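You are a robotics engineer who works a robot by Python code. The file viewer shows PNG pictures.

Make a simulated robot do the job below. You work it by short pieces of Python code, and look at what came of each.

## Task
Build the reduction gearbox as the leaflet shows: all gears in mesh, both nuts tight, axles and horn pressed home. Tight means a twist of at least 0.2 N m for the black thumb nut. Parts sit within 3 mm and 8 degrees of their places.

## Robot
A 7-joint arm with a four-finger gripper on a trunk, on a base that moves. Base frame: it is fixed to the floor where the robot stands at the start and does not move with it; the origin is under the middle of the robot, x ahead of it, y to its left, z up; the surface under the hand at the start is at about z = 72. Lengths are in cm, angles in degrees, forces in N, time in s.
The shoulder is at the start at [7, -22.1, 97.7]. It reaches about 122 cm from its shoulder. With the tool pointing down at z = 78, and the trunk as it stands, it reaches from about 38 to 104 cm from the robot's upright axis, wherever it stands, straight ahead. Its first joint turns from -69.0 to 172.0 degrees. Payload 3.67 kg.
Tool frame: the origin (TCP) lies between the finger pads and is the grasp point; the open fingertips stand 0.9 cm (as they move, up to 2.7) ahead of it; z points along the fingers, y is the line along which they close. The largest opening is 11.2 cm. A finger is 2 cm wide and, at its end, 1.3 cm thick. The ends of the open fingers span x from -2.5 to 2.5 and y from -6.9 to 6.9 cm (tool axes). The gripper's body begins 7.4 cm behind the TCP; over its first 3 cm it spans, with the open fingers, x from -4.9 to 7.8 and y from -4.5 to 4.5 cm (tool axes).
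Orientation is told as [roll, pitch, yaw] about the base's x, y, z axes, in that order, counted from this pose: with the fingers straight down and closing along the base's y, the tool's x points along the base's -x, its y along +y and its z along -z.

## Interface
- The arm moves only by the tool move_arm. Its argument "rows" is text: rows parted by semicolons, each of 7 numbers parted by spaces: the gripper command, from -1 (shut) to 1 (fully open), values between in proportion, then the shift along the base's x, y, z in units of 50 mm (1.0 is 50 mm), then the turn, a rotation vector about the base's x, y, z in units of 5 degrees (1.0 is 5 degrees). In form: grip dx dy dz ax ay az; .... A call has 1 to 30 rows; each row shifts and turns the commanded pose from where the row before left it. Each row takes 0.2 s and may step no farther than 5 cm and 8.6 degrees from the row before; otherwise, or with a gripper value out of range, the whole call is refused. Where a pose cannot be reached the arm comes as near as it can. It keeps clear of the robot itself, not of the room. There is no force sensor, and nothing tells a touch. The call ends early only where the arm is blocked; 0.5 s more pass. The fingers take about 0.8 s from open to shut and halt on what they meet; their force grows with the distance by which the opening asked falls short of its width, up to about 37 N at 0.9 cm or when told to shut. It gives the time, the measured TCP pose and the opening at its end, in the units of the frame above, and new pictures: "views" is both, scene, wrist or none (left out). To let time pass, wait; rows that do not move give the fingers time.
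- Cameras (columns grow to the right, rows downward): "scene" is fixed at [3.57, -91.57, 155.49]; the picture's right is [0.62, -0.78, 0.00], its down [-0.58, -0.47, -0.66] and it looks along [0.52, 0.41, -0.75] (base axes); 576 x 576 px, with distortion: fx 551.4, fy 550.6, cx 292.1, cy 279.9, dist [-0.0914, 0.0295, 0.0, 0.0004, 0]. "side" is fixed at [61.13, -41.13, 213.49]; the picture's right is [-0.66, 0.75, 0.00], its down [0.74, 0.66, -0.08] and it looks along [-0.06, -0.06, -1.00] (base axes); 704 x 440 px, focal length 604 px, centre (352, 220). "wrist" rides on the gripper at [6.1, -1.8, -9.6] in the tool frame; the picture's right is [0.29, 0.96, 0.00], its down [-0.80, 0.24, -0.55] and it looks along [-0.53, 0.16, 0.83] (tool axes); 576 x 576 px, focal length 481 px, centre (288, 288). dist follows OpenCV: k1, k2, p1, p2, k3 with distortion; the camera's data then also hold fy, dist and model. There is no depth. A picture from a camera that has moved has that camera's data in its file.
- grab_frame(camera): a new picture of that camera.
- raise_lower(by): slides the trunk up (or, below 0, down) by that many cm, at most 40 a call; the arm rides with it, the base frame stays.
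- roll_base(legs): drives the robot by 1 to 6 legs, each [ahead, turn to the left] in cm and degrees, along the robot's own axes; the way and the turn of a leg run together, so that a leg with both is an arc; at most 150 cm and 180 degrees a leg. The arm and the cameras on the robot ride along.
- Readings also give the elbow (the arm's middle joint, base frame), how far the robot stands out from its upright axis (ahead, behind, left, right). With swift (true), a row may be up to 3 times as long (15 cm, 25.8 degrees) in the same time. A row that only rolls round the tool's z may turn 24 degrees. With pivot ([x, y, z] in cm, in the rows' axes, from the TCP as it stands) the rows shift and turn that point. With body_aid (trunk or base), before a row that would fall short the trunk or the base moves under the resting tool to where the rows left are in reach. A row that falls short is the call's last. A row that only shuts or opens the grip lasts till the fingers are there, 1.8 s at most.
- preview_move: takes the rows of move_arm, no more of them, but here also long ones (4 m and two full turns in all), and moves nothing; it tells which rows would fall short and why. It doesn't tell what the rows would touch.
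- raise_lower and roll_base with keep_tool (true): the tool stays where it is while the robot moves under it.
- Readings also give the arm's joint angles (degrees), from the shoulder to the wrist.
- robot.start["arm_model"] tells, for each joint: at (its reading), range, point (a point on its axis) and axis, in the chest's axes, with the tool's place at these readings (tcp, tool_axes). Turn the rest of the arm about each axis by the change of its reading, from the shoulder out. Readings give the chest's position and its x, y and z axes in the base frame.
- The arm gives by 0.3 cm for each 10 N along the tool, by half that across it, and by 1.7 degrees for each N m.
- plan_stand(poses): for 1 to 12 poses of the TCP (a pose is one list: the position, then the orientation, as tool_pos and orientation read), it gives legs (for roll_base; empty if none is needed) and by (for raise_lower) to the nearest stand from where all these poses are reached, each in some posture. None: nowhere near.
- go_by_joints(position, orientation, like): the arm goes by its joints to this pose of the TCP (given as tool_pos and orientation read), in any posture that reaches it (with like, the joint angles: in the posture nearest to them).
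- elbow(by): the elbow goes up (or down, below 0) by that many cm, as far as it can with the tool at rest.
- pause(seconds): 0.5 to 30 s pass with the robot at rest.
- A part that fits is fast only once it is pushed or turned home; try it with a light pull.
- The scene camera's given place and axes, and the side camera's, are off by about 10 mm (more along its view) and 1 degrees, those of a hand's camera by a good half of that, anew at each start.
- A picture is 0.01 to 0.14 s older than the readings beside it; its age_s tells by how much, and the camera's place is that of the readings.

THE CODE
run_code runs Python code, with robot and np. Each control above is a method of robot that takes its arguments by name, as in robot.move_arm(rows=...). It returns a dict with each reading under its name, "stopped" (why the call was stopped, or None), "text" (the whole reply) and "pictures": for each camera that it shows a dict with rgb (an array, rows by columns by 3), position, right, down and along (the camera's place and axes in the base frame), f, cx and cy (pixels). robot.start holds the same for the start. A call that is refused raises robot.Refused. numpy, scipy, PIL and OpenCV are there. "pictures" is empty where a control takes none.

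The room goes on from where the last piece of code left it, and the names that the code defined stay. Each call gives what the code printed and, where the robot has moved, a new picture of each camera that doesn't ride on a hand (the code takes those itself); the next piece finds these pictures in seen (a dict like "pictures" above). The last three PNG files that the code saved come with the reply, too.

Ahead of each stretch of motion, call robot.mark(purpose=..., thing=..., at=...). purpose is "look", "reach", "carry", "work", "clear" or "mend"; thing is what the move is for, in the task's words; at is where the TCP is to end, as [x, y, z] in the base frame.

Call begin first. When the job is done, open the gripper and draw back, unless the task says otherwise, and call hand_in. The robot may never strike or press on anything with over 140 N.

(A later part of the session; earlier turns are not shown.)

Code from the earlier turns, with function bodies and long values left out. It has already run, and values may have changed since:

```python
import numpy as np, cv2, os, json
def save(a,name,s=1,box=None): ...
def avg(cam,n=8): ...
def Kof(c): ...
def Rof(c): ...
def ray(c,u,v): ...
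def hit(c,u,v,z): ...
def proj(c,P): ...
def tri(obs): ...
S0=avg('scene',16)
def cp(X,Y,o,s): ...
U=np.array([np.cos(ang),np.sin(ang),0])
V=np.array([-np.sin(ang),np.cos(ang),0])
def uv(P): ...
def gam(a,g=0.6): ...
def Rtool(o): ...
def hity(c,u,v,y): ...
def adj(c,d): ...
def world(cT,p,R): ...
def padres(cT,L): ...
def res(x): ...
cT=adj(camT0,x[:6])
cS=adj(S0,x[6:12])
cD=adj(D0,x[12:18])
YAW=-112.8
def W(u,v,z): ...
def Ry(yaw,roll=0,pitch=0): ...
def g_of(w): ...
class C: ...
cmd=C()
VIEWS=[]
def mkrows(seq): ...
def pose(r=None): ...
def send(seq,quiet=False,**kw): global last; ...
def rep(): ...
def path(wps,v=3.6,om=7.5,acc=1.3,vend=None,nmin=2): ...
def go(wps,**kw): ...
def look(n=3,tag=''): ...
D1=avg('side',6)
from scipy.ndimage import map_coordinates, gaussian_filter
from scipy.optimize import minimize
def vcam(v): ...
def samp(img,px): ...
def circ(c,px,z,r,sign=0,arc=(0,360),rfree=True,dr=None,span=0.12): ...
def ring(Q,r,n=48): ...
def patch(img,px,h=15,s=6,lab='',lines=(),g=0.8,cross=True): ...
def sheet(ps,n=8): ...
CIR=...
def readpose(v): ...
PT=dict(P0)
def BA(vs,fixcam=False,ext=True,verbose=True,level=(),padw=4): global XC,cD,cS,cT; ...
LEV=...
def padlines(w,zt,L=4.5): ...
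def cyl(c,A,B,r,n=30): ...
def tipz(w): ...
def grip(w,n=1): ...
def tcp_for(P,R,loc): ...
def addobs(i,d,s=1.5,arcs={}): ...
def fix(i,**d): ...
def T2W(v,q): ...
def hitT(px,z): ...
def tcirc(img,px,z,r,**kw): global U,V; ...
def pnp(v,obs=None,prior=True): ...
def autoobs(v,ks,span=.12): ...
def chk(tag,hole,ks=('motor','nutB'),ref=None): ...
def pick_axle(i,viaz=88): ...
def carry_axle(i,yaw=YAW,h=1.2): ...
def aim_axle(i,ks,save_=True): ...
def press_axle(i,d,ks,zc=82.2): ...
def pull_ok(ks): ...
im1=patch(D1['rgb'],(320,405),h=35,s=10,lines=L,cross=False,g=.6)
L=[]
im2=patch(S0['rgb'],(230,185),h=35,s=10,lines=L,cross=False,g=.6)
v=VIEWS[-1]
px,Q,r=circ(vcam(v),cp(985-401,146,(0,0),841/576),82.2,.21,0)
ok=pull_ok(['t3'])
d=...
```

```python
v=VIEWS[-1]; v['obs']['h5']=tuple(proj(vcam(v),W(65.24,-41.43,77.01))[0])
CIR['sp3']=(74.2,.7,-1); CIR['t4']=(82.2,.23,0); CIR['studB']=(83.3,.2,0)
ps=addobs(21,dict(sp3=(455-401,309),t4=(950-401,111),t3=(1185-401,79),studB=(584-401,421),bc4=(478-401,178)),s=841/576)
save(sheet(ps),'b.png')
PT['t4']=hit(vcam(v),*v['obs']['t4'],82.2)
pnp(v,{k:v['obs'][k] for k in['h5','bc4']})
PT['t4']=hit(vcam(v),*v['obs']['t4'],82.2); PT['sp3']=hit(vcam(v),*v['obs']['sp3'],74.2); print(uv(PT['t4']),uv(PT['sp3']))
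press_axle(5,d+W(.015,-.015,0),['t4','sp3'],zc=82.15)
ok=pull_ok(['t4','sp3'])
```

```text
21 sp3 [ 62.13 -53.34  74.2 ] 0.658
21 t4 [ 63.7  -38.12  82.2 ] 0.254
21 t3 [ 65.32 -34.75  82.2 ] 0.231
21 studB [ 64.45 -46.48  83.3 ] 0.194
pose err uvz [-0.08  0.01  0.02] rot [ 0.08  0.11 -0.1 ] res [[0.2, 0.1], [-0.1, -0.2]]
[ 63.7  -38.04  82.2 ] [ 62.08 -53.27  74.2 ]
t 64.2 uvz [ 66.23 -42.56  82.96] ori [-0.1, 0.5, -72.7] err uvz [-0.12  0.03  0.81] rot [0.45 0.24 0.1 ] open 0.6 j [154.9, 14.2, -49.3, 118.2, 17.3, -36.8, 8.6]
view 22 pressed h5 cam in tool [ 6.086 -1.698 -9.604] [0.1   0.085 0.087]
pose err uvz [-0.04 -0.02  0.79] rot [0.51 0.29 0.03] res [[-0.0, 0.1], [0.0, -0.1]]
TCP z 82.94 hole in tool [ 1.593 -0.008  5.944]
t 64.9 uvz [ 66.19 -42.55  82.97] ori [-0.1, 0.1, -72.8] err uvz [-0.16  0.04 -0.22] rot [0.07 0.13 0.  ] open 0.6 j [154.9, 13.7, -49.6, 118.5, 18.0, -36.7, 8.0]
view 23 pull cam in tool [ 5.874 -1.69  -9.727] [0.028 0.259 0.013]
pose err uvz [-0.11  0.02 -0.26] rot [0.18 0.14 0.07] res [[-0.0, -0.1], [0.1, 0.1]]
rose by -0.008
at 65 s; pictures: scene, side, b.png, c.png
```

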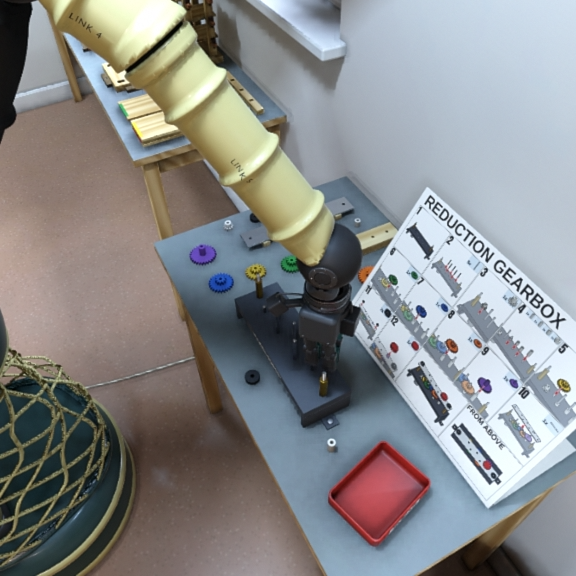

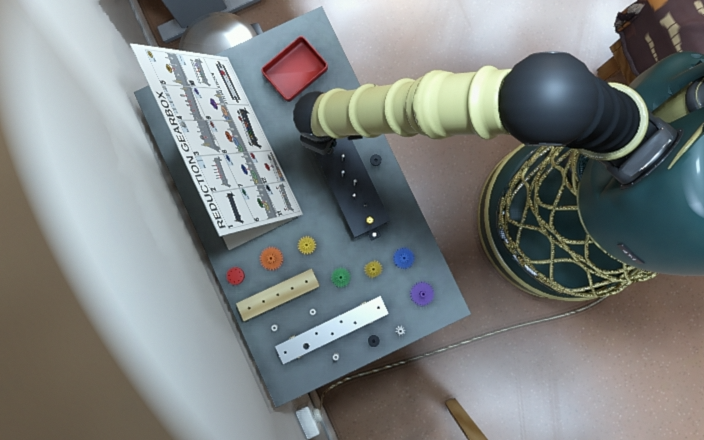

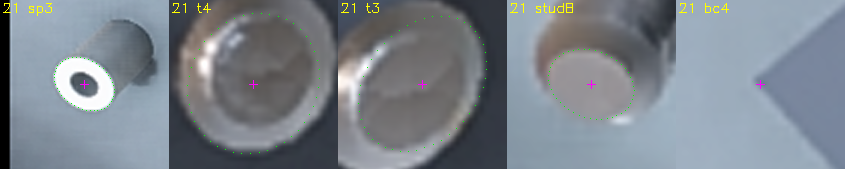

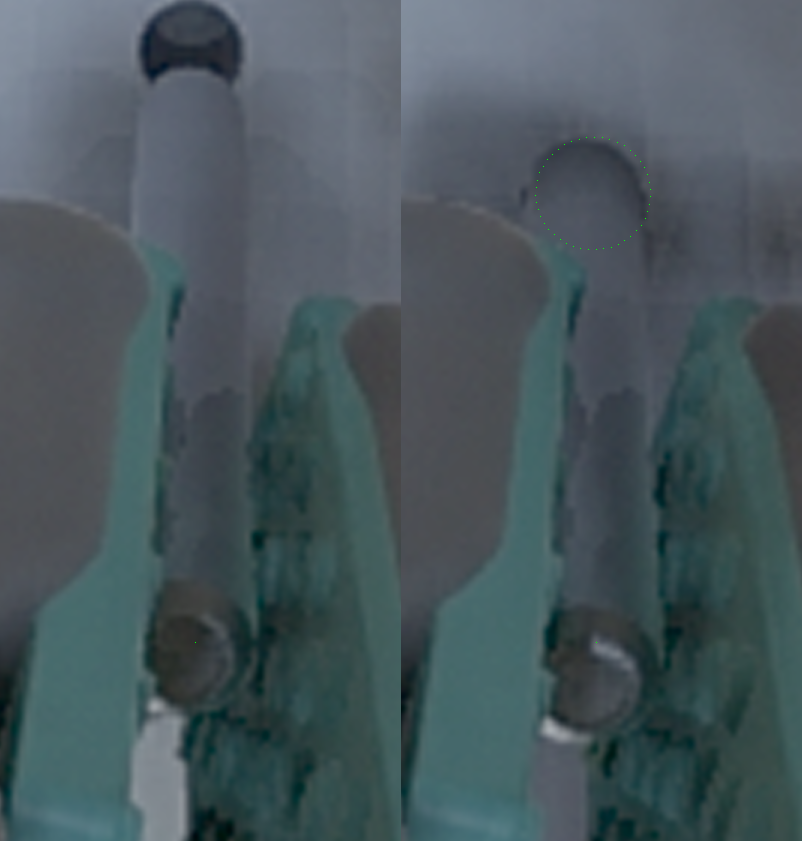

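```python
def hitx(c,u,v,x):
    r=ray(c,u,v); p=np.array(c['position']); return p+r*(x-p[0])/r[0]
for p in[(323,391),(594,458),(248,390),(392,410),(515,450),(653,490)]: print(p,hitx(cT,*cp(*p,(0,0),1.5),2.55).round(2))
for p in[(226,360),(675,476)]: print(p,hitx(cT,*cp(*p,(0,0),1.5),2.55).round(2))
for p in[(358,254),(420,258),(540,312),(487,280)]: print(p,hitx(cT,*cp(*p,(0,0),1.5),2.45).round(2))
OB={'A':(64.49,-22.73,.68,83.3),'B':(64.42,-46.35,.68,83.3),'m':(63.65,-26.53,.7,78.9)}
for i in range(1,6): OB[f'h{i}']=(*uv(PT[f'h{i}'])[:2],.3,82.25)
def clear(key,yaw,gx,w,ztip,skip=()):
    cu,cv_=OB[key][:2]; a=np.radians(yaw+202.8); ex=np.array([np.cos(a),np.sin(a)]); ey=np.array([ex[1],-ex[0]])
    best=9,''
    for k,(u,v,r,zt) in OB.items():
        if k==key or k in skip or zt<ztip: continue
        d=np.array([u-cu,v-cv_]); x=d@ex+gx; y=abs(d@ey)
        yo=w/2+(2.0 if zt>ztip+4.0 else 1.35)
        dx=max(abs(x)-2.55,0); dy=max(y-yo,w/2-y,0); c=np.hypot(dx,dy)-r
        if c<best[0]: best=c,k
    return round(best[0],2)
ys=list(range(-225,50,15)); print(ys)
for key,w,zt in[('m',2.,77.9),('h2',2.,77.2),('h3',2.,77.6),('h4',2.,78.2),('h5',2.,78.8),('h1',2.9,77.8),('h2',2.9,78.6),('h3',2.9,79.4),('h4',2.9,80.2)]:
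    for gx in(1.6,0,-1.6): print(key,w,gx,[float(clear(key,y,gx,w,zt)) for y in ys])
```

```text
(323, 391) [ 2.55 -1.59 -2.21]
(594, 458) [ 2.55  1.55 -2.19]
(248, 390) [ 2.55 -2.32 -2.54]
(392, 410) [ 2.55 -0.83 -2.24]
(515, 450) [ 2.55  0.57 -2.43]
(653, 490) [ 2.55  2.19 -2.54]
(226, 360) [ 2.55 -2.66 -2.08]
(675, 476) [ 2.55  2.58 -2.14]
(358, 254) [ 2.45 -1.61  2.23]
(420, 258) [ 2.45 -0.6   2.84]
(540, 312) [2.45 1.44 1.95]
(487, 280) [2.45 0.58 2.7 ]
[-225, -210, -195, -180, -165, -150, -135, -120, -105, -90, -75, -60, -45, -30, -15, 0, 15, 30, 45]
m 2.0 1.6 [0.16, 0.2, 0.02, -0.3, -0.3, -0.3, -0.3, -0.3, -0.3, 0.17, -0.09, -0.3, -0.3, -0.3, -0.3, -0.5, -0.68, -0.68, -0.34]
m 2.0 0 [-0.3, -0.3, -0.3, -0.5, -0.3, -0.3, -0.3, -0.3, -0.14, -0.05, -0.68, -0.15, -0.3, -0.3, -0.3, -0.5, -0.3, -0.3, -0.3]
m 2.0 -1.6 [-0.3, -0.3, -0.3, -0.5, -0.68, -0.68, -0.34, -0.04, -0.68, -0.68, -0.68, -0.15, 0.16, 0.2, 0.02, -0.3, -0.3, -0.3, -0.3]
h2 2.0 1.6 [-0.14, -0.01, -0.01, 0.09, 0.05, -0.21, -0.3, -0.3, -0.3, 0.4, -0.05, -0.3, -0.3, -0.3, -0.3, -0.3, -0.3, 0.16, 0.02]
h2 2.0 0 [-0.24, -0.3, -0.3, -0.3, 0.05, -0.21, -0.3, -0.06, -0.3, -0.3, -0.3, -0.13, -0.24, -0.3, -0.3, -0.3, 0.05, -0.21, -0.3]
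h2 2.0 -1.6 [-0.3, -0.3, -0.3, -0.3, -0.3, 0.16, 0.02, -0.3, -0.3, -0.3, -0.3, -0.13, -0.14, -0.01, -0.01, 0.09, 0.05, -0.21, -0.3]
h3 2.0 1.6 [-0.3, -0.3, -0.3, -0.3, -0.3, 0.05, 0.41, -0.3, -0.3, -0.3, -0.04, 0.25, 0.3, 0.18, -0.01, 0.09, 0.05, -0.21, -0.3]
h3 2.0 0 [-0.24, -0.3, -0.3, -0.1, 0.05, -0.21, -0.3, -0.06, 0.12, -0.3, -0.04, 0.24, -0.24, -0.3, -0.3, -0.1, 0.05, -0.21, -0.3]
h3 2.0 -1.6 [0.3, 0.18, -0.01, 0.09, 0.05, -0.21, -0.3, -0.3, -0.3, 0.4, 0.11, -0.3, -0.3, -0.3, -0.3, -0.3, -0.3, 0.05, 0.41]
h4 2.0 1.6 [0.3, 0.18, 0.23, 0.38, 0.3, -0.03, -0.3, -0.3, -0.3, 0.52, -0.08, -0.3, -0.3, -0.21, -0.3, -0.3, -0.3, 0.05, 0.41]
h4 2.0 0 [-0.12, -0.21, -0.3, -0.1, 0.3, -0.03, -0.3, 0.24, 0.12, -0.3, -0.04, 0.25, -0.12, -0.21, -0.3, -0.1, 0.3, -0.03, -0.3]
h4 2.0 -1.6 [-0.3, -0.21, -0.3, -0.3, -0.3, 0.05, 0.41, -0.3, -0.3, -0.3, -0.04, 0.25, 0.3, 0.18, 0.23, 0.38, 0.3, -0.03, -0.3]
h5 2.0 1.6 [-0.18, 0.44, 0.86, 0.62, -0.23, -0.36, 0.11, 0.55, 0.01, -0.53, 0.02, 0.79, 1.26, 0.98, 0.87, 1.03, 0.95, 0.62, 0.08]
h5 2.0 0 [-0.08, 0.44, 0.86, 0.62, 0.56, 0.62, 0.08, 0.24, 0.66, 1.07, 0.47, 0.42, -0.08, 0.44, 0.86, 0.62, 0.56, 0.62, 0.08]
h5 2.0 -1.6 [1.26, 0.98, 0.87, 1.03, 0.95, 0.62, 0.08, -0.3, -0.3, 0.52, -0.08, -0.3, -0.18, 0.44, 0.86, 0.62, -0.23, -0.36, 0.11]
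h1 2.9 1.6 [-0.7, -0.7, -0.7, -0.55, -0.52, -0.63, 0.06, -0.09, -0.3, -0.3, -0.3, -0.3, -0.3, -0.01, -0.38, -0.55, -0.52, -0.68, -0.7]
h1 2.9 0 [-0.7, -0.7, -0.7, -0.55, -0.52, -0.68, -0.7, -0.7, -0.46, -0.3, -0.3, -0.3, -0.7, -0.7, -0.7, -0.55, -0.52, -0.68, -0.7]
h1 2.9 -1.6 [-0.3, -0.01, -0.38, -0.55, -0.52, -0.68, -0.7, -0.7, -0.52, 0.22, -0.05, -0.3, -0.7, -0.7, -0.7, -0.55, -0.52, -0.63, 0.06]
h2 2.9 1.6 [0.06, 0.02, 0.15, 0.29, 0.25, -0.01, -0.3, -0.3, -0.02, 0.67, -0.01, -0.29, -0.3, -0.3, -0.3, -0.3, -0.05, -0.29, 0.02]
h2 2.9 0 [-0.24, -0.3, -0.3, -0.3, 0.18, -0.01, -0.3, -0.06, -0.3, -0.3, -0.14, 0.07, -0.24, -0.3, -0.3, -0.3, 0.18, -0.01, -0.3]
h2 2.9 -1.6 [-0.3, -0.3, -0.3, -0.3, -0.05, -0.29, 0.02, -0.09, -0.3, -0.3, -0.29, 0.07, 0.06, 0.02, 0.15, 0.29, 0.25, -0.01, -0.3]
h3 2.9 1.6 [-0.3, -0.3, -0.13, -0.3, -0.3, 0.26, 0.86, -0.06, -0.3, -0.3, 0.16, 0.45, 0.5, 0.35, 0.15, 0.29, 0.25, -0.01, -0.3]
h3 2.9 0 [-0.24, -0.3, -0.13, -0.1, 0.25, -0.01, -0.3, -0.06, 0.12, -0.3, 0.16, 0.24, -0.24, -0.3, -0.13, -0.1, 0.25, -0.01, -0.3]
h3 2.9 -1.6 [0.5, 0.35, 0.15, 0.29, 0.25, -0.01, -0.3, -0.3, -0.02, 0.85, 0.45, -0.29, -0.3, -0.3, -0.13, -0.3, -0.3, 0.26, 0.86]
h4 2.9 1.6 [0.5, 0.35, 0.43, 0.58, 0.5, 0.17, -0.3, -0.3, 0.03, 0.97, 0.37, -0.3, -0.3, -0.01, -0.13, -0.3, -0.3, 0.5, 0.86]
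h4 2.9 0 [-0.12, -0.01, -0.13, -0.1, 0.41, 0.17, -0.3, 0.24, 0.12, -0.3, 0.16, 0.42, -0.12, -0.01, -0.13, -0.1, 0.41, 0.17, -0.3]
h4 2.9 -1.6 [-0.3, -0.01, -0.13, -0.3, -0.3, 0.5, 0.86, -0.06, -0.3, -0.3, 0.16, 0.45, 0.5, 0.35, 0.43, 0.58, 0.5, 0.17, -0.3]
at 65 s; pictures: none, as the robot has not moved
```

```python
OFF=W(-.06,-0.01,-0.02)
Y0=-22.8; R=Ry(Y0)
p0=cmd.p.copy(); Rc=cmd.R.copy()
robot.mark(purpose='clear',thing='axle',at=(p0+[0,0,3.5]).round(1).tolist())
send([(p0,Rc,1.5)],quiet=True)
tg=tcp_for(PT['pinion'],R,(-2.0,0,1.9))
robot.mark(purpose='reach',thing='pinion',at=tg.round(1).tolist())
go([(p0+[0,0,3.6],Rc,1.7,2.2),(W(67.5,-33,89.5),Ry(-55),3),(W(67.5,-14,88.5),R,3.2)])
v=look(tag='over yel1'); save(gam(v,.8),'a.png',1.5)
go([(tg+[0,0,5],R,3.)])
v=look(tag='over pinion'); save(gam(v,.8),'b.png',1.5)
```

```text
t 68.8 uvz [ 67.44 -13.91  88.48] ori [-0.1, 0.3, -22.8] err uvz [-0.06  0.09 -0.02] rot [0.02 0.32 0.  ] open 3.14 j [160.4, -0.1, -21.6, 123.0, 11.1, -39.5, -6.3]
view 24 over yel1 cam in tool [ 6.119 -1.863 -9.565] [0.081 0.037 0.159]
t 70.9 uvz [66.7   2.89 80.58] ori [-0.1, 0.1, -22.9] err uvz [-0.11  0.17 -0.03] rot [-0.05  0.13 -0.1 ] open 3.03 j [151.5, -8.4, -6.9, 120.9, 19.7, -32.9, 4.0]
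view 25 over pinion cam in tool [ 5.982 -1.907 -9.696] [ 0.015 -0.035  0.132]
at 71 s; pictures: scene, side, a.png, b.png
```

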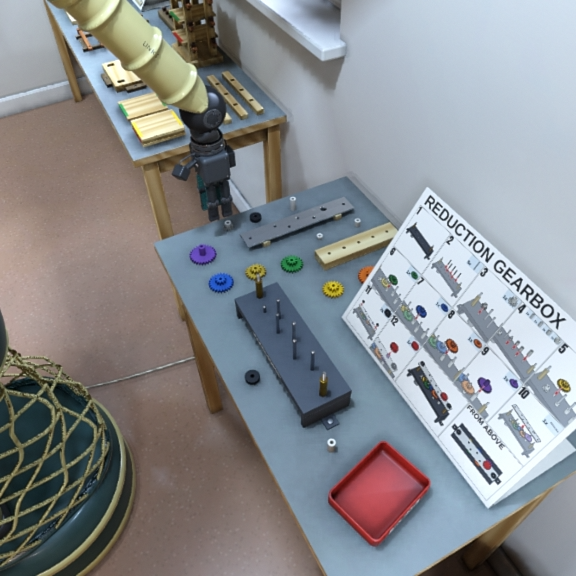

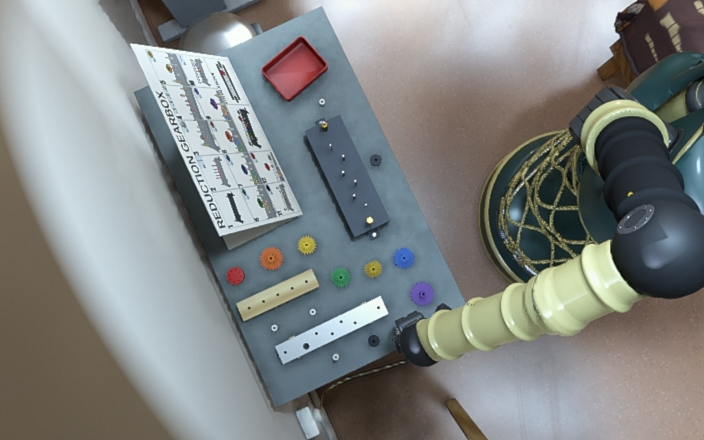

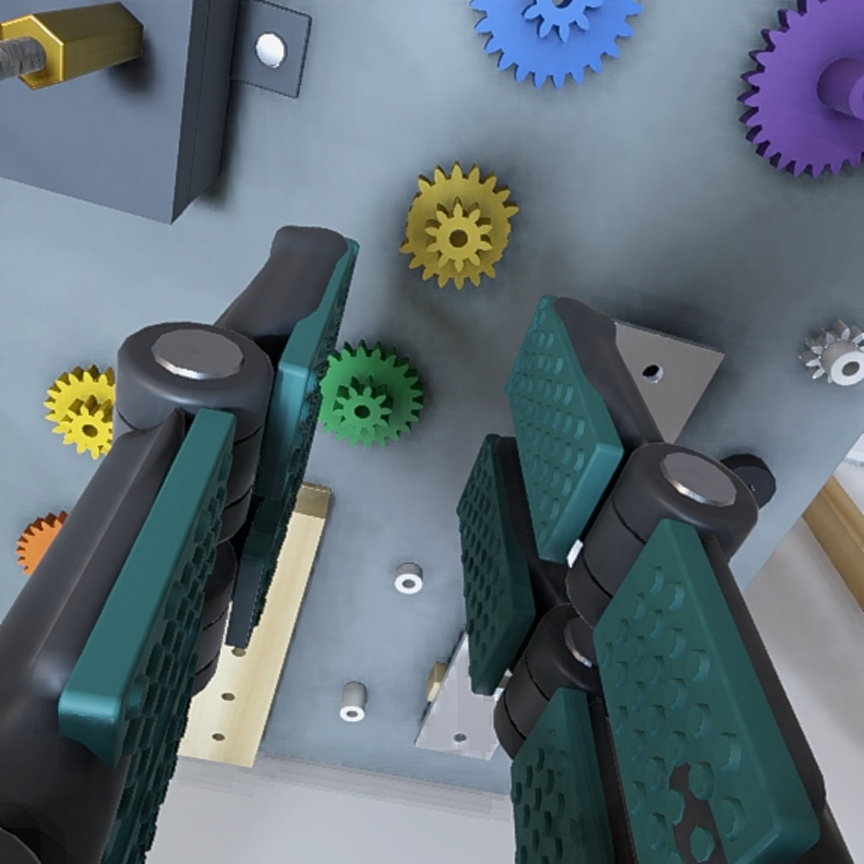

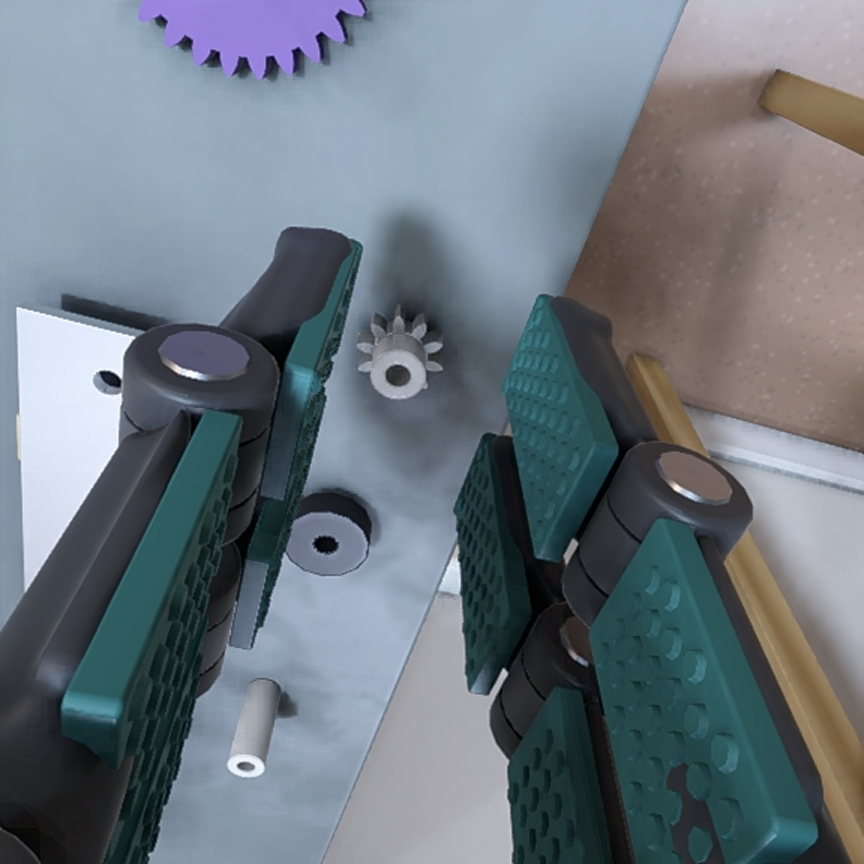

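```python
def ortho(c,P,half=3.2,n=420,g=.8):
    """top view at the height of P: right = +u, up = +v"""
    t=np.linspace(-half,half,n); X=P+t[None,:,None]*U-t[:,None,None]*V
    px=proj(c,X.reshape(-1,3)).reshape(n,n,2).astype(np.float32)
    return cv2.remap(gam(c['rgb'],g),px[...,0],px[...,1],cv2.INTER_CUBIC)
for i in(24,25):
    v=VIEWS[i]; a=readpose(v); v['pe']=(a[0]+a[2])/2; v['Re']=v['cR']
CIR.update(yel1=(73.55,.31,1),pinion=(73.75,.31,1),green=(73.55,.31,1),yel2=(73.55,.31,1),sp1=(72.85,.65,-1),sp2=(73.45,.65,-1),sp4=(75.1,.65,-1),nutA=(73.2,1.3,0))
ps=addobs(24,dict(yel1=(459,238),green=(362,411),yel2=(90,429),sp1=(408,583),sp2=(352,714),pinion=(846,369),bc2=(171,223),plc1=(724,354),plc3=(416,745)))
ps+=addobs(25,dict(pinion=(398,375),sp4=(246,766),plc2=(17,307)))
save(sheet(ps),'b.png')
def zz(P,z): P=P.copy(); P[2]=z; return P
ims=[ortho(vcam(VIEWS[24]),zz(PT['yel1'],72.65)),ortho(vcam(VIEWS[5]),zz(PT['yel2'],72.65)),ortho(vcam(VIEWS[0]),zz(PT['green'],72.65)),ortho(vcam(VIEWS[2]),zz(PT['orange'],72.65)),ortho(vcam(VIEWS[25]),zz(PT['pinion'],72.65),2),ortho(vcam(VIEWS[24]),zz(PT['purple'],72.65))]
save(sheet(ims,3),'a.png')
```

```text
24 yel1 [ 68.31 -12.58  73.55] 0.307
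24 green [ 75.92 -14.12  73.55] 0.304
24 yel2 [ 79.89 -24.29  73.55] 0.298
24 sp1 [85.13 -9.76 72.85] 0.652
24 sp2 [ 94.88 -10.24  73.45] 0.668
24 pinion [68.81  2.74 73.75] 0.305
25 pinion [68.86  2.83 73.75] 0.314
25 sp4 [84.66  1.59 75.1 ] 0.661
at 71 s; pictures: b.png, a.png
```

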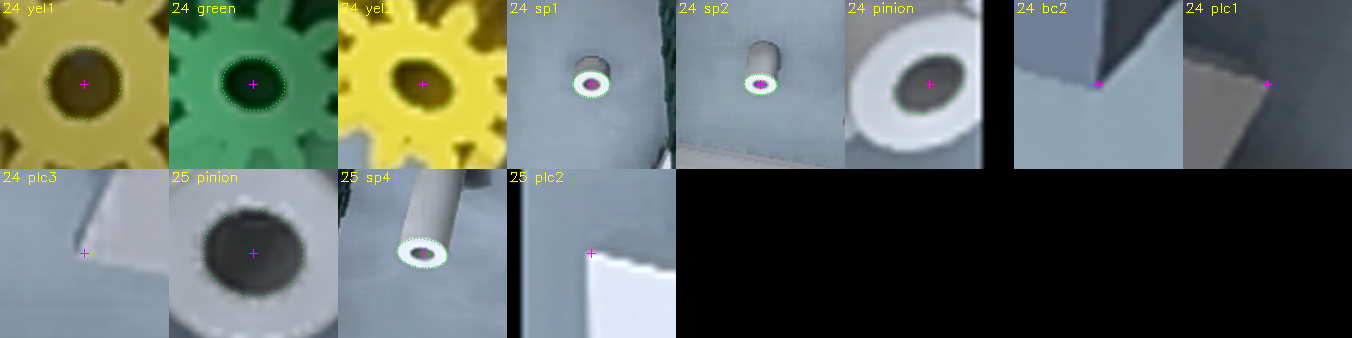

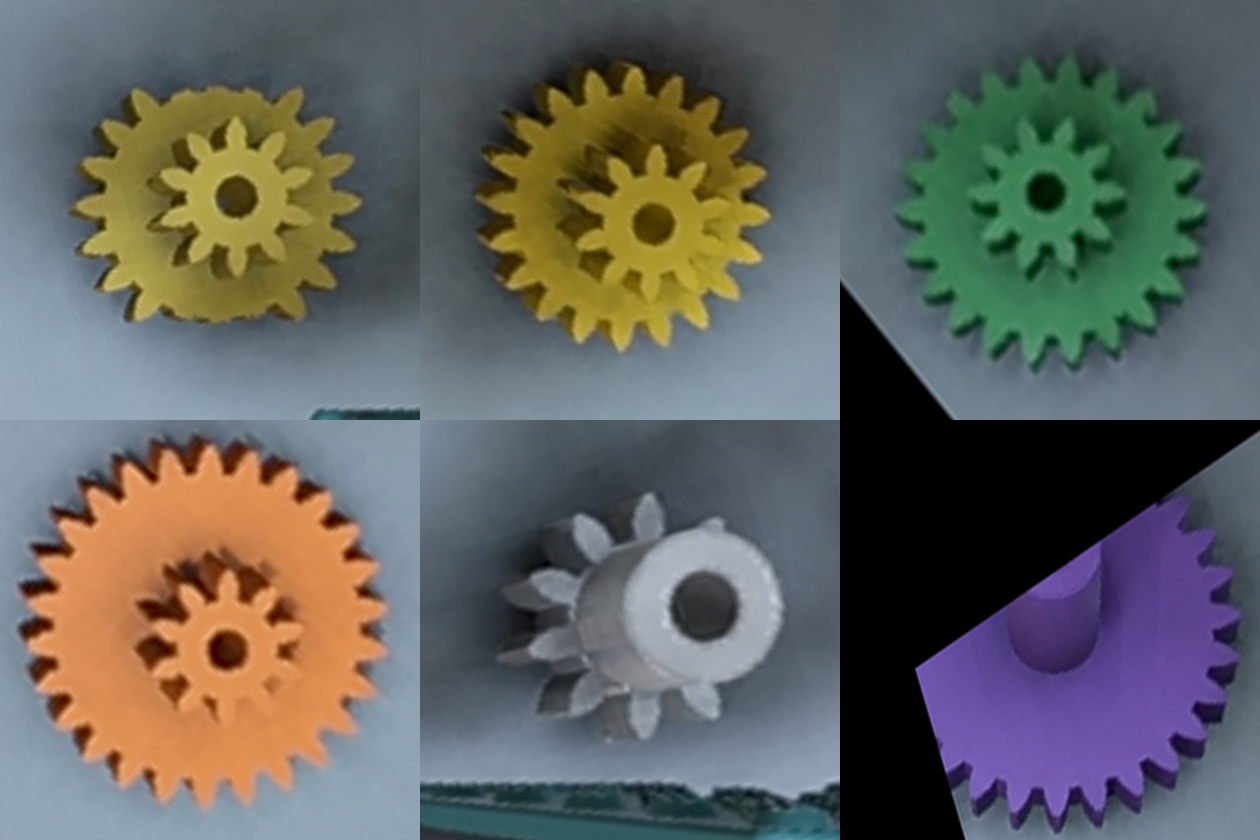

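```python
fix(24,bc2=(0,5),plc3=(-4,4)); fix(25,plc2=(-2,-1)); fix(21,bc4=(-6,-2))
for k in('t3','t4','studB'): VIEWS[21]['obs'].pop(k,None)
VIEWS[18]['obs'].pop('t3',None)
BAV=[0,1,2,3,5,6,21,24,25]
N=BA([VIEWS[i] for i in BAV],level=LEV)
for k in ['h1','h2','h3','h4','h5','motor','studA','pinion','sp1','sp2','sp3','sp4','yel2','green','orange','blue','purple','nutA','nutB','horn','tc1','tc2','foot']: print(k,uv(PT[k]))
```

```text
cam [ 0.647  0.297  0.686  0.47  -0.243  0.58 ] +- [0.03  0.034 0.042 0.069 0.063 0.077] f 0.0 off [-0.04  0.02 -0.01  0.02  0.06 -0.09] cost 86.9
start [ 0.   -0.   -0.02] [ 0.    0.04 -0.06] rms 0.15 []
down1 [-0.04  0.01 -0.  ] [ 0.02 -0.01 -0.04] rms 0.19 []
down2 [-0.   -0.04 -0.03] [-0.05  0.   -0.17] rms 0.11 []
down3 [-0.03 -0.08 -0.  ] [ 0.02  0.04 -0.09] rms 0.13 []
carry1 [-0.08  0.02  0.03] [ 0.07  0.1  -0.09] rms 0.08 []
hover h1 [-0.07  0.02 -0.  ] [ 0.08  0.06 -0.11] rms 0.06 []
hover h5 [-0.07 -0.   -0.01] [ 0.06  0.11 -0.08] rms 0.03 []
over yel1 [-0.05  0.02 -0.04] [ 0.02  0.24 -0.08] rms 0.14 []
over pinion [-0.07  0.04  0.  ] [-0.01  0.08 -0.11] rms 0.08 []
h1 [ 65.29 -28.99  77.07]
h2 [ 63.69 -31.75  77.07]
h3 [ 65.27 -34.77  77.07]
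h4 [ 63.64 -37.98  77.07]
h5 [ 65.21 -41.34  77.07]
motor [ 63.66 -26.49  78.62]
studA [ 64.51 -22.68  83.37]
pinion [68.81  2.77 73.7 ]
sp1 [85.09 -9.82 72.8 ]
sp2 [ 94.49 -10.36  73.59]
sp3 [ 62.07 -53.17  74.31]
sp4 [84.52  1.47 75.14]
yel2 [ 79.77 -24.34  73.55]
green [ 75.83 -14.16  73.59]
orange [ 88.51 -25.08  73.53]
blue [ 60.76 -11.93  73.59]
purple [60.56 -2.62 75.01]
nutA [75.31  2.12 73.41]
nutB [ 56.61 -35.39  73.23]
horn [ 97.74 -25.04  73.09]
tc1 [52.43  6.28 72.04]
tc2 [101.99   6.11  72.04]
foot [ 96.73 -31.16  72.2 ]
at 71 s; pictures: none, as the robot has not moved
```

```python
def rel_target(v,P,loc,R2=None):
    """commanded TCP that puts world point P at tool point loc, given the pose error seen in view v"""
    R2=v['cR'] if R2 is None else R2
    Re=v['Re']@v['cR'].T@R2
    return np.array(P)-Re@np.array(loc,float)-(v['pe']-v['cp'])
v=VIEWS[25]
tg=rel_target(v,PT['pinion'],(-1.95,0,1.95))
robot.mark(purpose='reach',thing='pinion',at=tg.round(1).tolist())
send(path([(tg+[0,0,1.5],R,2.6),(tg,R,2.4,1.)])+[(tg,R,1.5),(tg,R,0.)])
v=look(tag='pinion gripped'); save(gam(v,.7),'a.png',1.5)
```

```text
t 73.0 uvz [66.84  2.72 75.67] ori [-0.1, 0.2, -22.9] err uvz [-0.1  -0.01  0.02] rot [-0.01  0.22 -0.1 ] open 1.32 j [146.6, -7.1, -6.2, 120.8, 20.1, -27.9, 3.6]
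view 26 pinion gripped cam in tool [ 5.977 -1.648 -9.686] [ 0.07   0.005 -0.007]
at 73 s; pictures: scene, side, a.png
```

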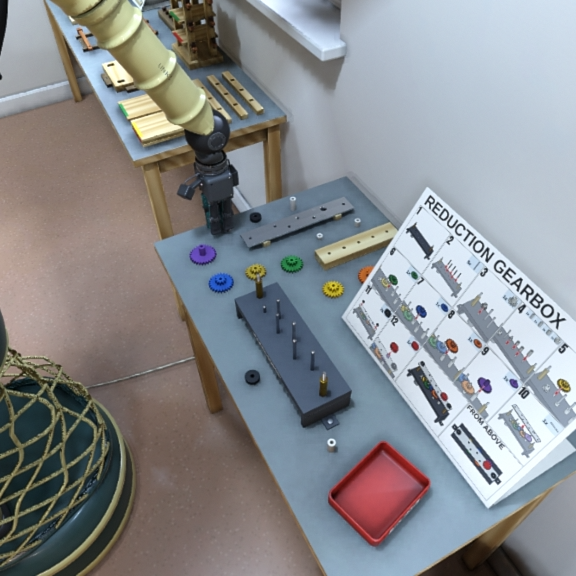

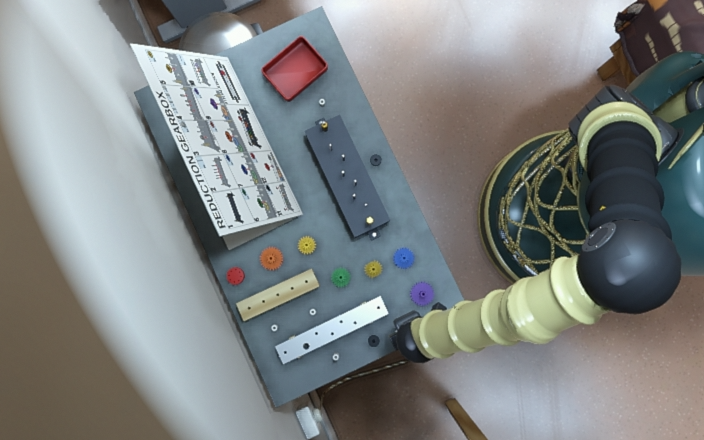

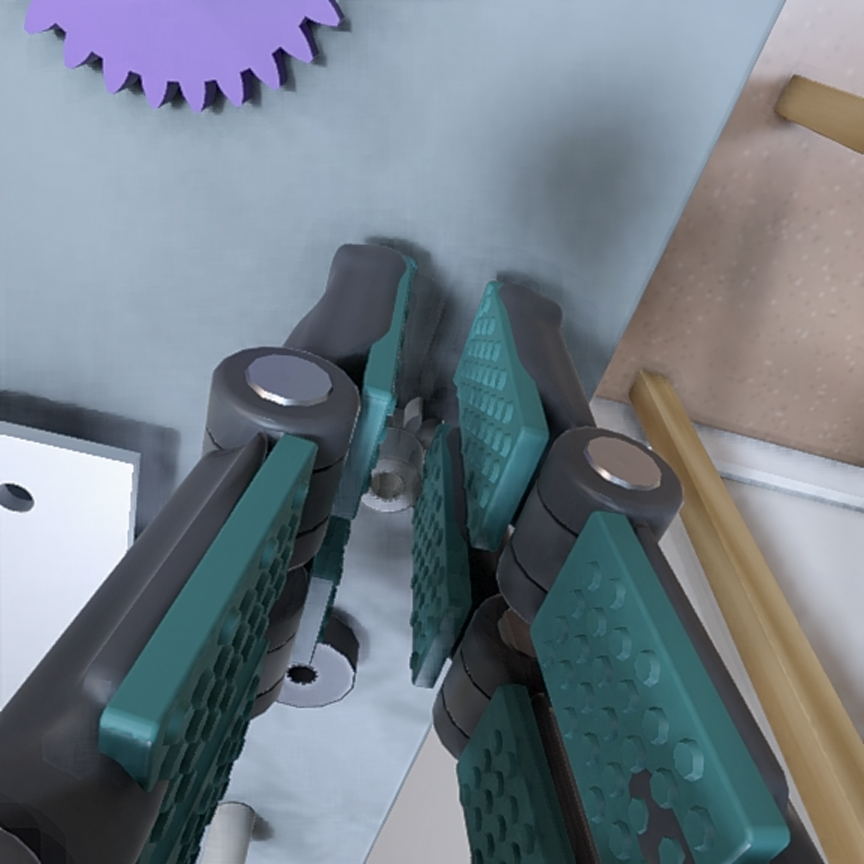

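```python
p0=cmd.p.copy()
fin=tcp_for(zz(PT['motor'],77.07),R,(-1.95,0,3.62))
robot.mark(purpose='carry',thing='pinion',at=fin.round(1).tolist())
go([(p0+[0,0,3],R,0.,2.5),(W(65,-5,85),R,0.),(W(62.3,-18,88.6),R,0.),(zz(fin,87.6),R,0.)])
v=look(tag='pinion high'); save(gam(v,.7),'a.png',1.5)
```

```text
t 76.1 uvz [ 61.89 -26.59  87.43] ori [0.0, 0.1, -22.8] err uvz [ 0.12 -0.12 -0.17] rot [ 0.04  0.09 -0.  ] open 1.32 j [166.1, 6.6, -33.6, 129.9, 3.9, -35.0, -14.4]
view 27 pinion high cam in tool [ 6.202 -1.776 -9.549] [0.066 0.056 0.142]
at 76 s; pictures: scene, side, a.png
```

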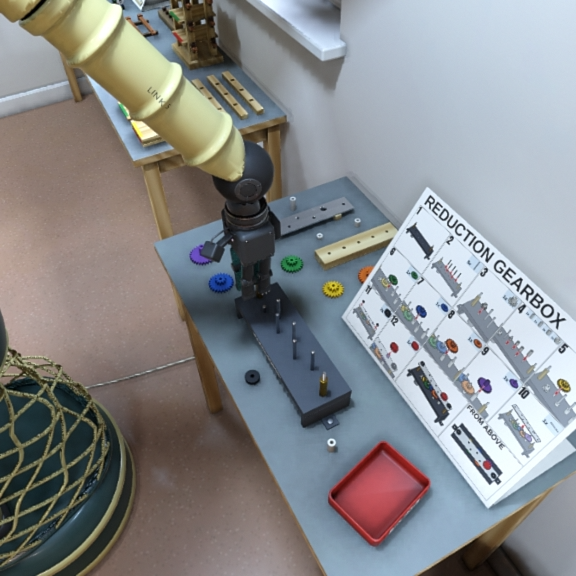

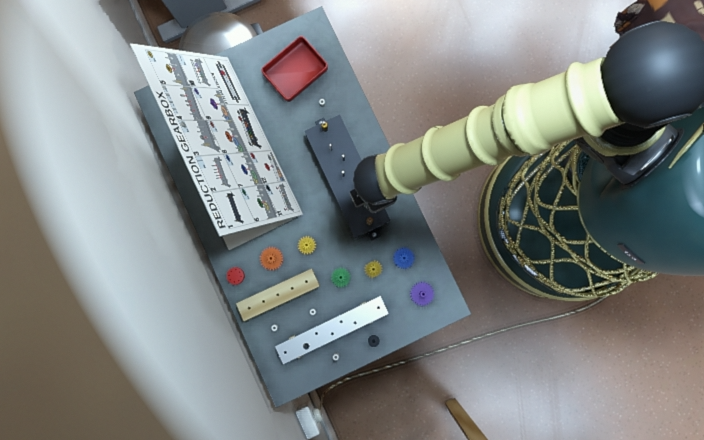

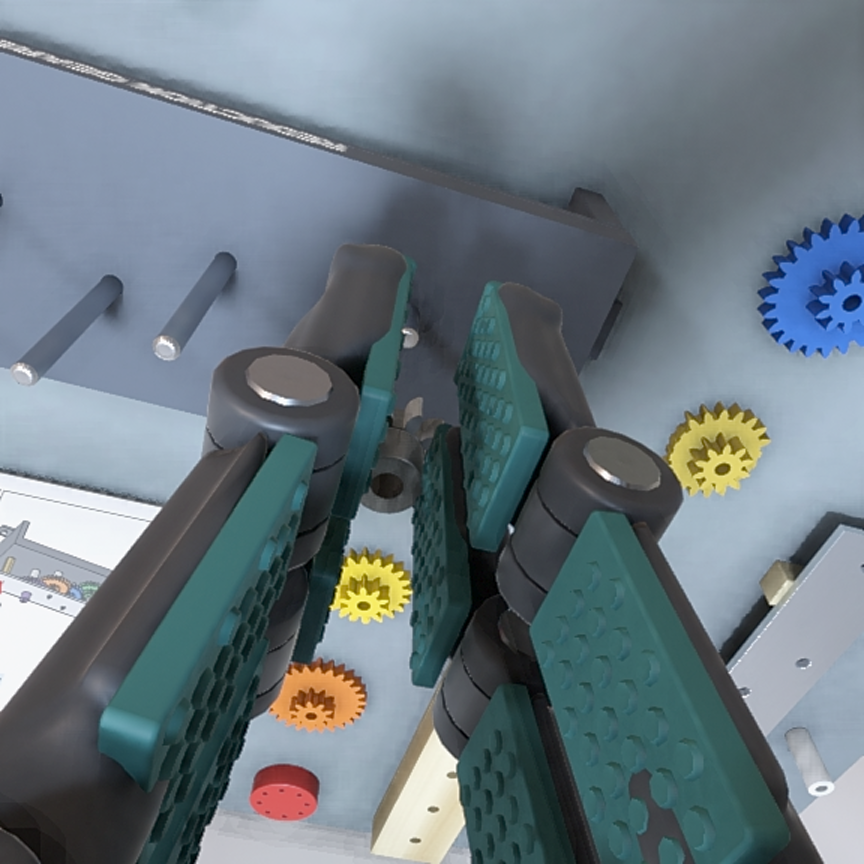

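```python
from scipy.spatial import ConvexHull
def pinfit(c,px,z,r=.295,rt=.2,ch=.1,L=1.2,span=.1):
    img=gaussian_filter(c['rgb'].astype(float),(.5,.5,0)); P=hit(c,*px,z)
    pts=proj(c,np.vstack([ring(P,rt,60),ring(P-[0,0,ch],r,60),ring(P-[0,0,L+1],r,60)])); h=pts[ConvexHull(pts).vertices]
    h=np.vstack([h,h[:1]]); s=np.r_[0,np.cumsum(np.linalg.norm(np.diff(h,axis=0),axis=1))]; t=np.arange(0,s[-1],.7)
    q=np.c_[np.interp(t,s,h[:,0]),np.interp(t,s,h[:,1])]; T=np.roll(q,-1,0)-np.roll(q,1,0); T/=np.linalg.norm(T,axis=1)[:,None]; Nn=np.c_[T[:,1],-T[:,0]]
    p0=proj(c,P)[0]; ax=proj(c,P-[0,0,L])[0]-p0; m=((q-p0)@ax)/(ax@ax)<1; q,Nn=q[m],Nn[m]
    wt=np.where(((q-p0)@ax)<0,2.,1.)
    def sc_(x): return -np.sum(wt*np.sqrt(2+np.linalg.norm(samp(img,q+x+.8*Nn)-samp(img,q+x-.8*Nn),axis=1)))/wt.sum()
    sp=span*c['f']/np.linalg.norm(P-c['position']); g=np.linspace(-sp,sp,11); b=min(([a,b_] for a in g for b_ in g),key=lambda x:sc_(np.array(x)))
    x=minimize(sc_,b,method='Nelder-Mead',options=dict(initial_simplex=np.array(b)+np.r_[np.zeros((1,2)),np.eye(2)*.5],xatol=.02,fatol=1e-4)).x
    return tuple(p0+x),hit(c,*(p0+x),z),q+x
PINS=['t1','t2','t3','t4','t5','studA','studB','motor']
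for i in range(1,6): PT[f't{i}']=zz(PT[f'h{i}'],82.27)
PT['studB']=W(64.42,-46.33,83.37)
def prior_pose(v):
    if 'pe' not in v:
        a=readpose(v); v['pe']=(a[0]+a[2])/2; v['Re']=v['cR']
def obs(i,ks,span=.15,pr=True):
    v=VIEWS[i]; prior_pose(v); c=vcam(v); ps=[]
    for k in ks:
        px=proj(c,PT[k])[0]
        if not(6<px[0]<570 and 6<px[1]<570): continue
        h=14
        if k in PINS: px,Q,L=pinfit(c,px,PT[k][2],span=span); h=21; r=0
        else:
            px,Q,r=circ(c,px,PT[k][2],*CIR[k][1:],span=span); L=proj(c,ring(Q,r)); h=42 if r>.5 else 14
        if pr: print(i,k,uv(Q),'map',uv(PT[k]),round(r,3))
        v['obs'][k]=px
        ps.append(cv2.resize(patch(v['rgb'],px,h=h,s=84//h,lab=f'{i} {k}',lines=[L]),(169,169)))
    return ps
CIR['blue']=(73.55,.31,1); CIR['orange']=(73.55,.31,1); CIR['horn']=(73.1,1.9,0)
VIEWS[21]['obs']={k:p for k,p in VIEWS[21]['obs'].items() if k in('h5','bc4','sp3')}
ps=obs(27,['t2','t3','blue','yel1','yel2','sp4'],span=.25)+obs(21,['t3','t4','studB'])+obs(18,['t3'])+obs(15,['t2'])+obs(12,['t1','studB'],span=.25)+obs(6,['motor','studB'],span=.25)+obs(5,['motor','studA'])
save(sheet(ps),'b.png')
px,Q,r,L=tcirc(VIEWS[27]['rgb'],cp(388,486,(0,0),1.5),1.95,.31,sign=1); print('bore',Q,r)
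save(patch(VIEWS[27]['rgb'],px,h=60,s=6,lines=[L],g=.5),'a.png')
```

```text
27 t2 [ 63.37 -31.62  82.27] map [ 63.69 -31.75  82.27] 0
27 t3 [ 64.98 -34.56  82.27] map [ 65.27 -34.77  82.27] 0
27 blue [ 60.74 -11.99  73.59] map [ 60.76 -11.93  73.59] 0.306
27 yel1 [ 68.17 -12.76  73.66] map [ 68.21 -12.61  73.66] 0.299
27 yel2 [ 79.75 -24.39  73.55] map [ 79.77 -24.34  73.55] 0.295
27 sp4 [84.5   1.4  75.14] map [84.52  1.47 75.14] 0.676
21 t3 [ 65.32 -34.73  82.27] map [ 65.27 -34.77  82.27] 0
21 t4 [ 63.67 -37.99  82.27] map [ 63.64 -37.98  82.27] 0
21 studB [ 64.41 -46.35  83.37] map [ 64.42 -46.33  83.37] 0
18 t3 [ 65.33 -34.81  82.27] map [ 65.27 -34.77  82.27] 0
15 t2 [ 63.72 -31.64  82.27] map [ 63.69 -31.75  82.27] 0
12 t1 [ 65.34 -29.04  82.27] map [ 65.29 -28.99  82.27] 0
12 studB [ 64.46 -46.76  83.37] map [ 64.42 -46.33  83.37] 0
6 motor [ 63.67 -26.36  78.62] map [ 63.66 -26.49  78.62] 0
6 studB [ 64.37 -46.45  83.37] map [ 64.42 -46.33  83.37] 0
5 motor [ 63.7  -26.47  78.62] map [ 63.66 -26.49  78.62] 0
5 studA [ 64.55 -22.64  83.37] map [ 64.51 -22.68  83.37] 0
bore [-1.70457982 -0.04762343  1.95      ] 0.31062787153909116
at 76 s; pictures: b.png, a.png
```

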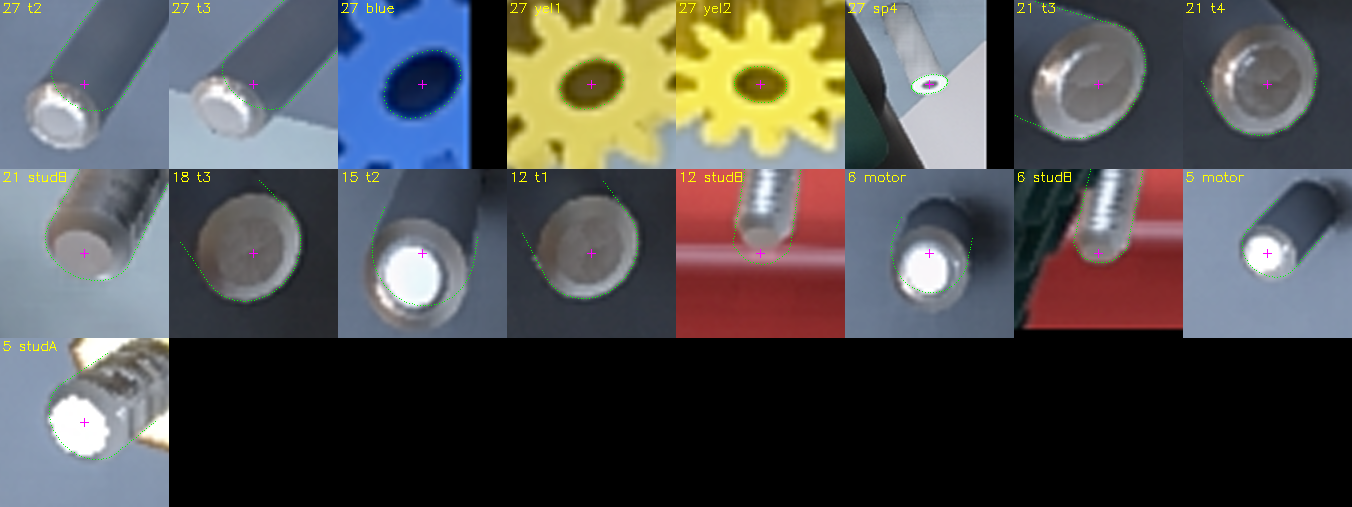

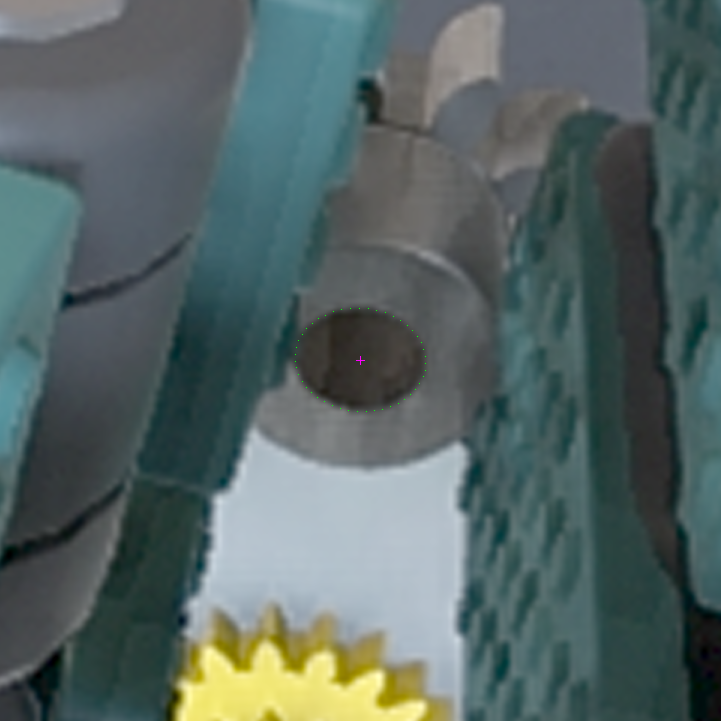

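```python
CIR['nutA']=(73.3,.3,1)
v=VIEWS[26]; prior_pose(v)
ps=addobs(25,dict(nutA=(325,545)))+addobs(26,dict(nutA=(303,675)))
print('nutA',uv(PT['nutA']))
def gearpts(P,N,ph,rt=None):
    rt=rt or (N+2)*.1; a=np.radians(ph+np.arange(N)*360/N)
    return P+rt*(np.outer(np.cos(a),U)+np.outer(np.sin(a),V))
ims=[]
for i in(25,26):
    c=vcam(VIEWS[i])
    for z in(72.04,72.75,73.7):
        a=ortho(c,zz(PT['pinion'],z),2,420,.5)
        for r in(.31,.68,1.2): cv2.circle(a,(210,210),int(r*105),(0,255,0),1)
        ims.append(a)
save(sheet(ims,3),'a.png')
ims=[ortho(vcam(VIEWS[i]),zz(PT['purple'],72.7),3.5,500,.6) for i in(24,25,26)]
for a in ims: cv2.circle(a,(250,250),int(3.0*500/7),(0,255,0),1)
save(sheet(ims,3),'b.png')
```

```text
25 nutA [75.29  2.19 73.3 ] 0.372
26 nutA [75.21  2.23 73.3 ] 0.356
nutA [75.31  2.12 73.41]
at 76 s; pictures: a.png, b.png
```

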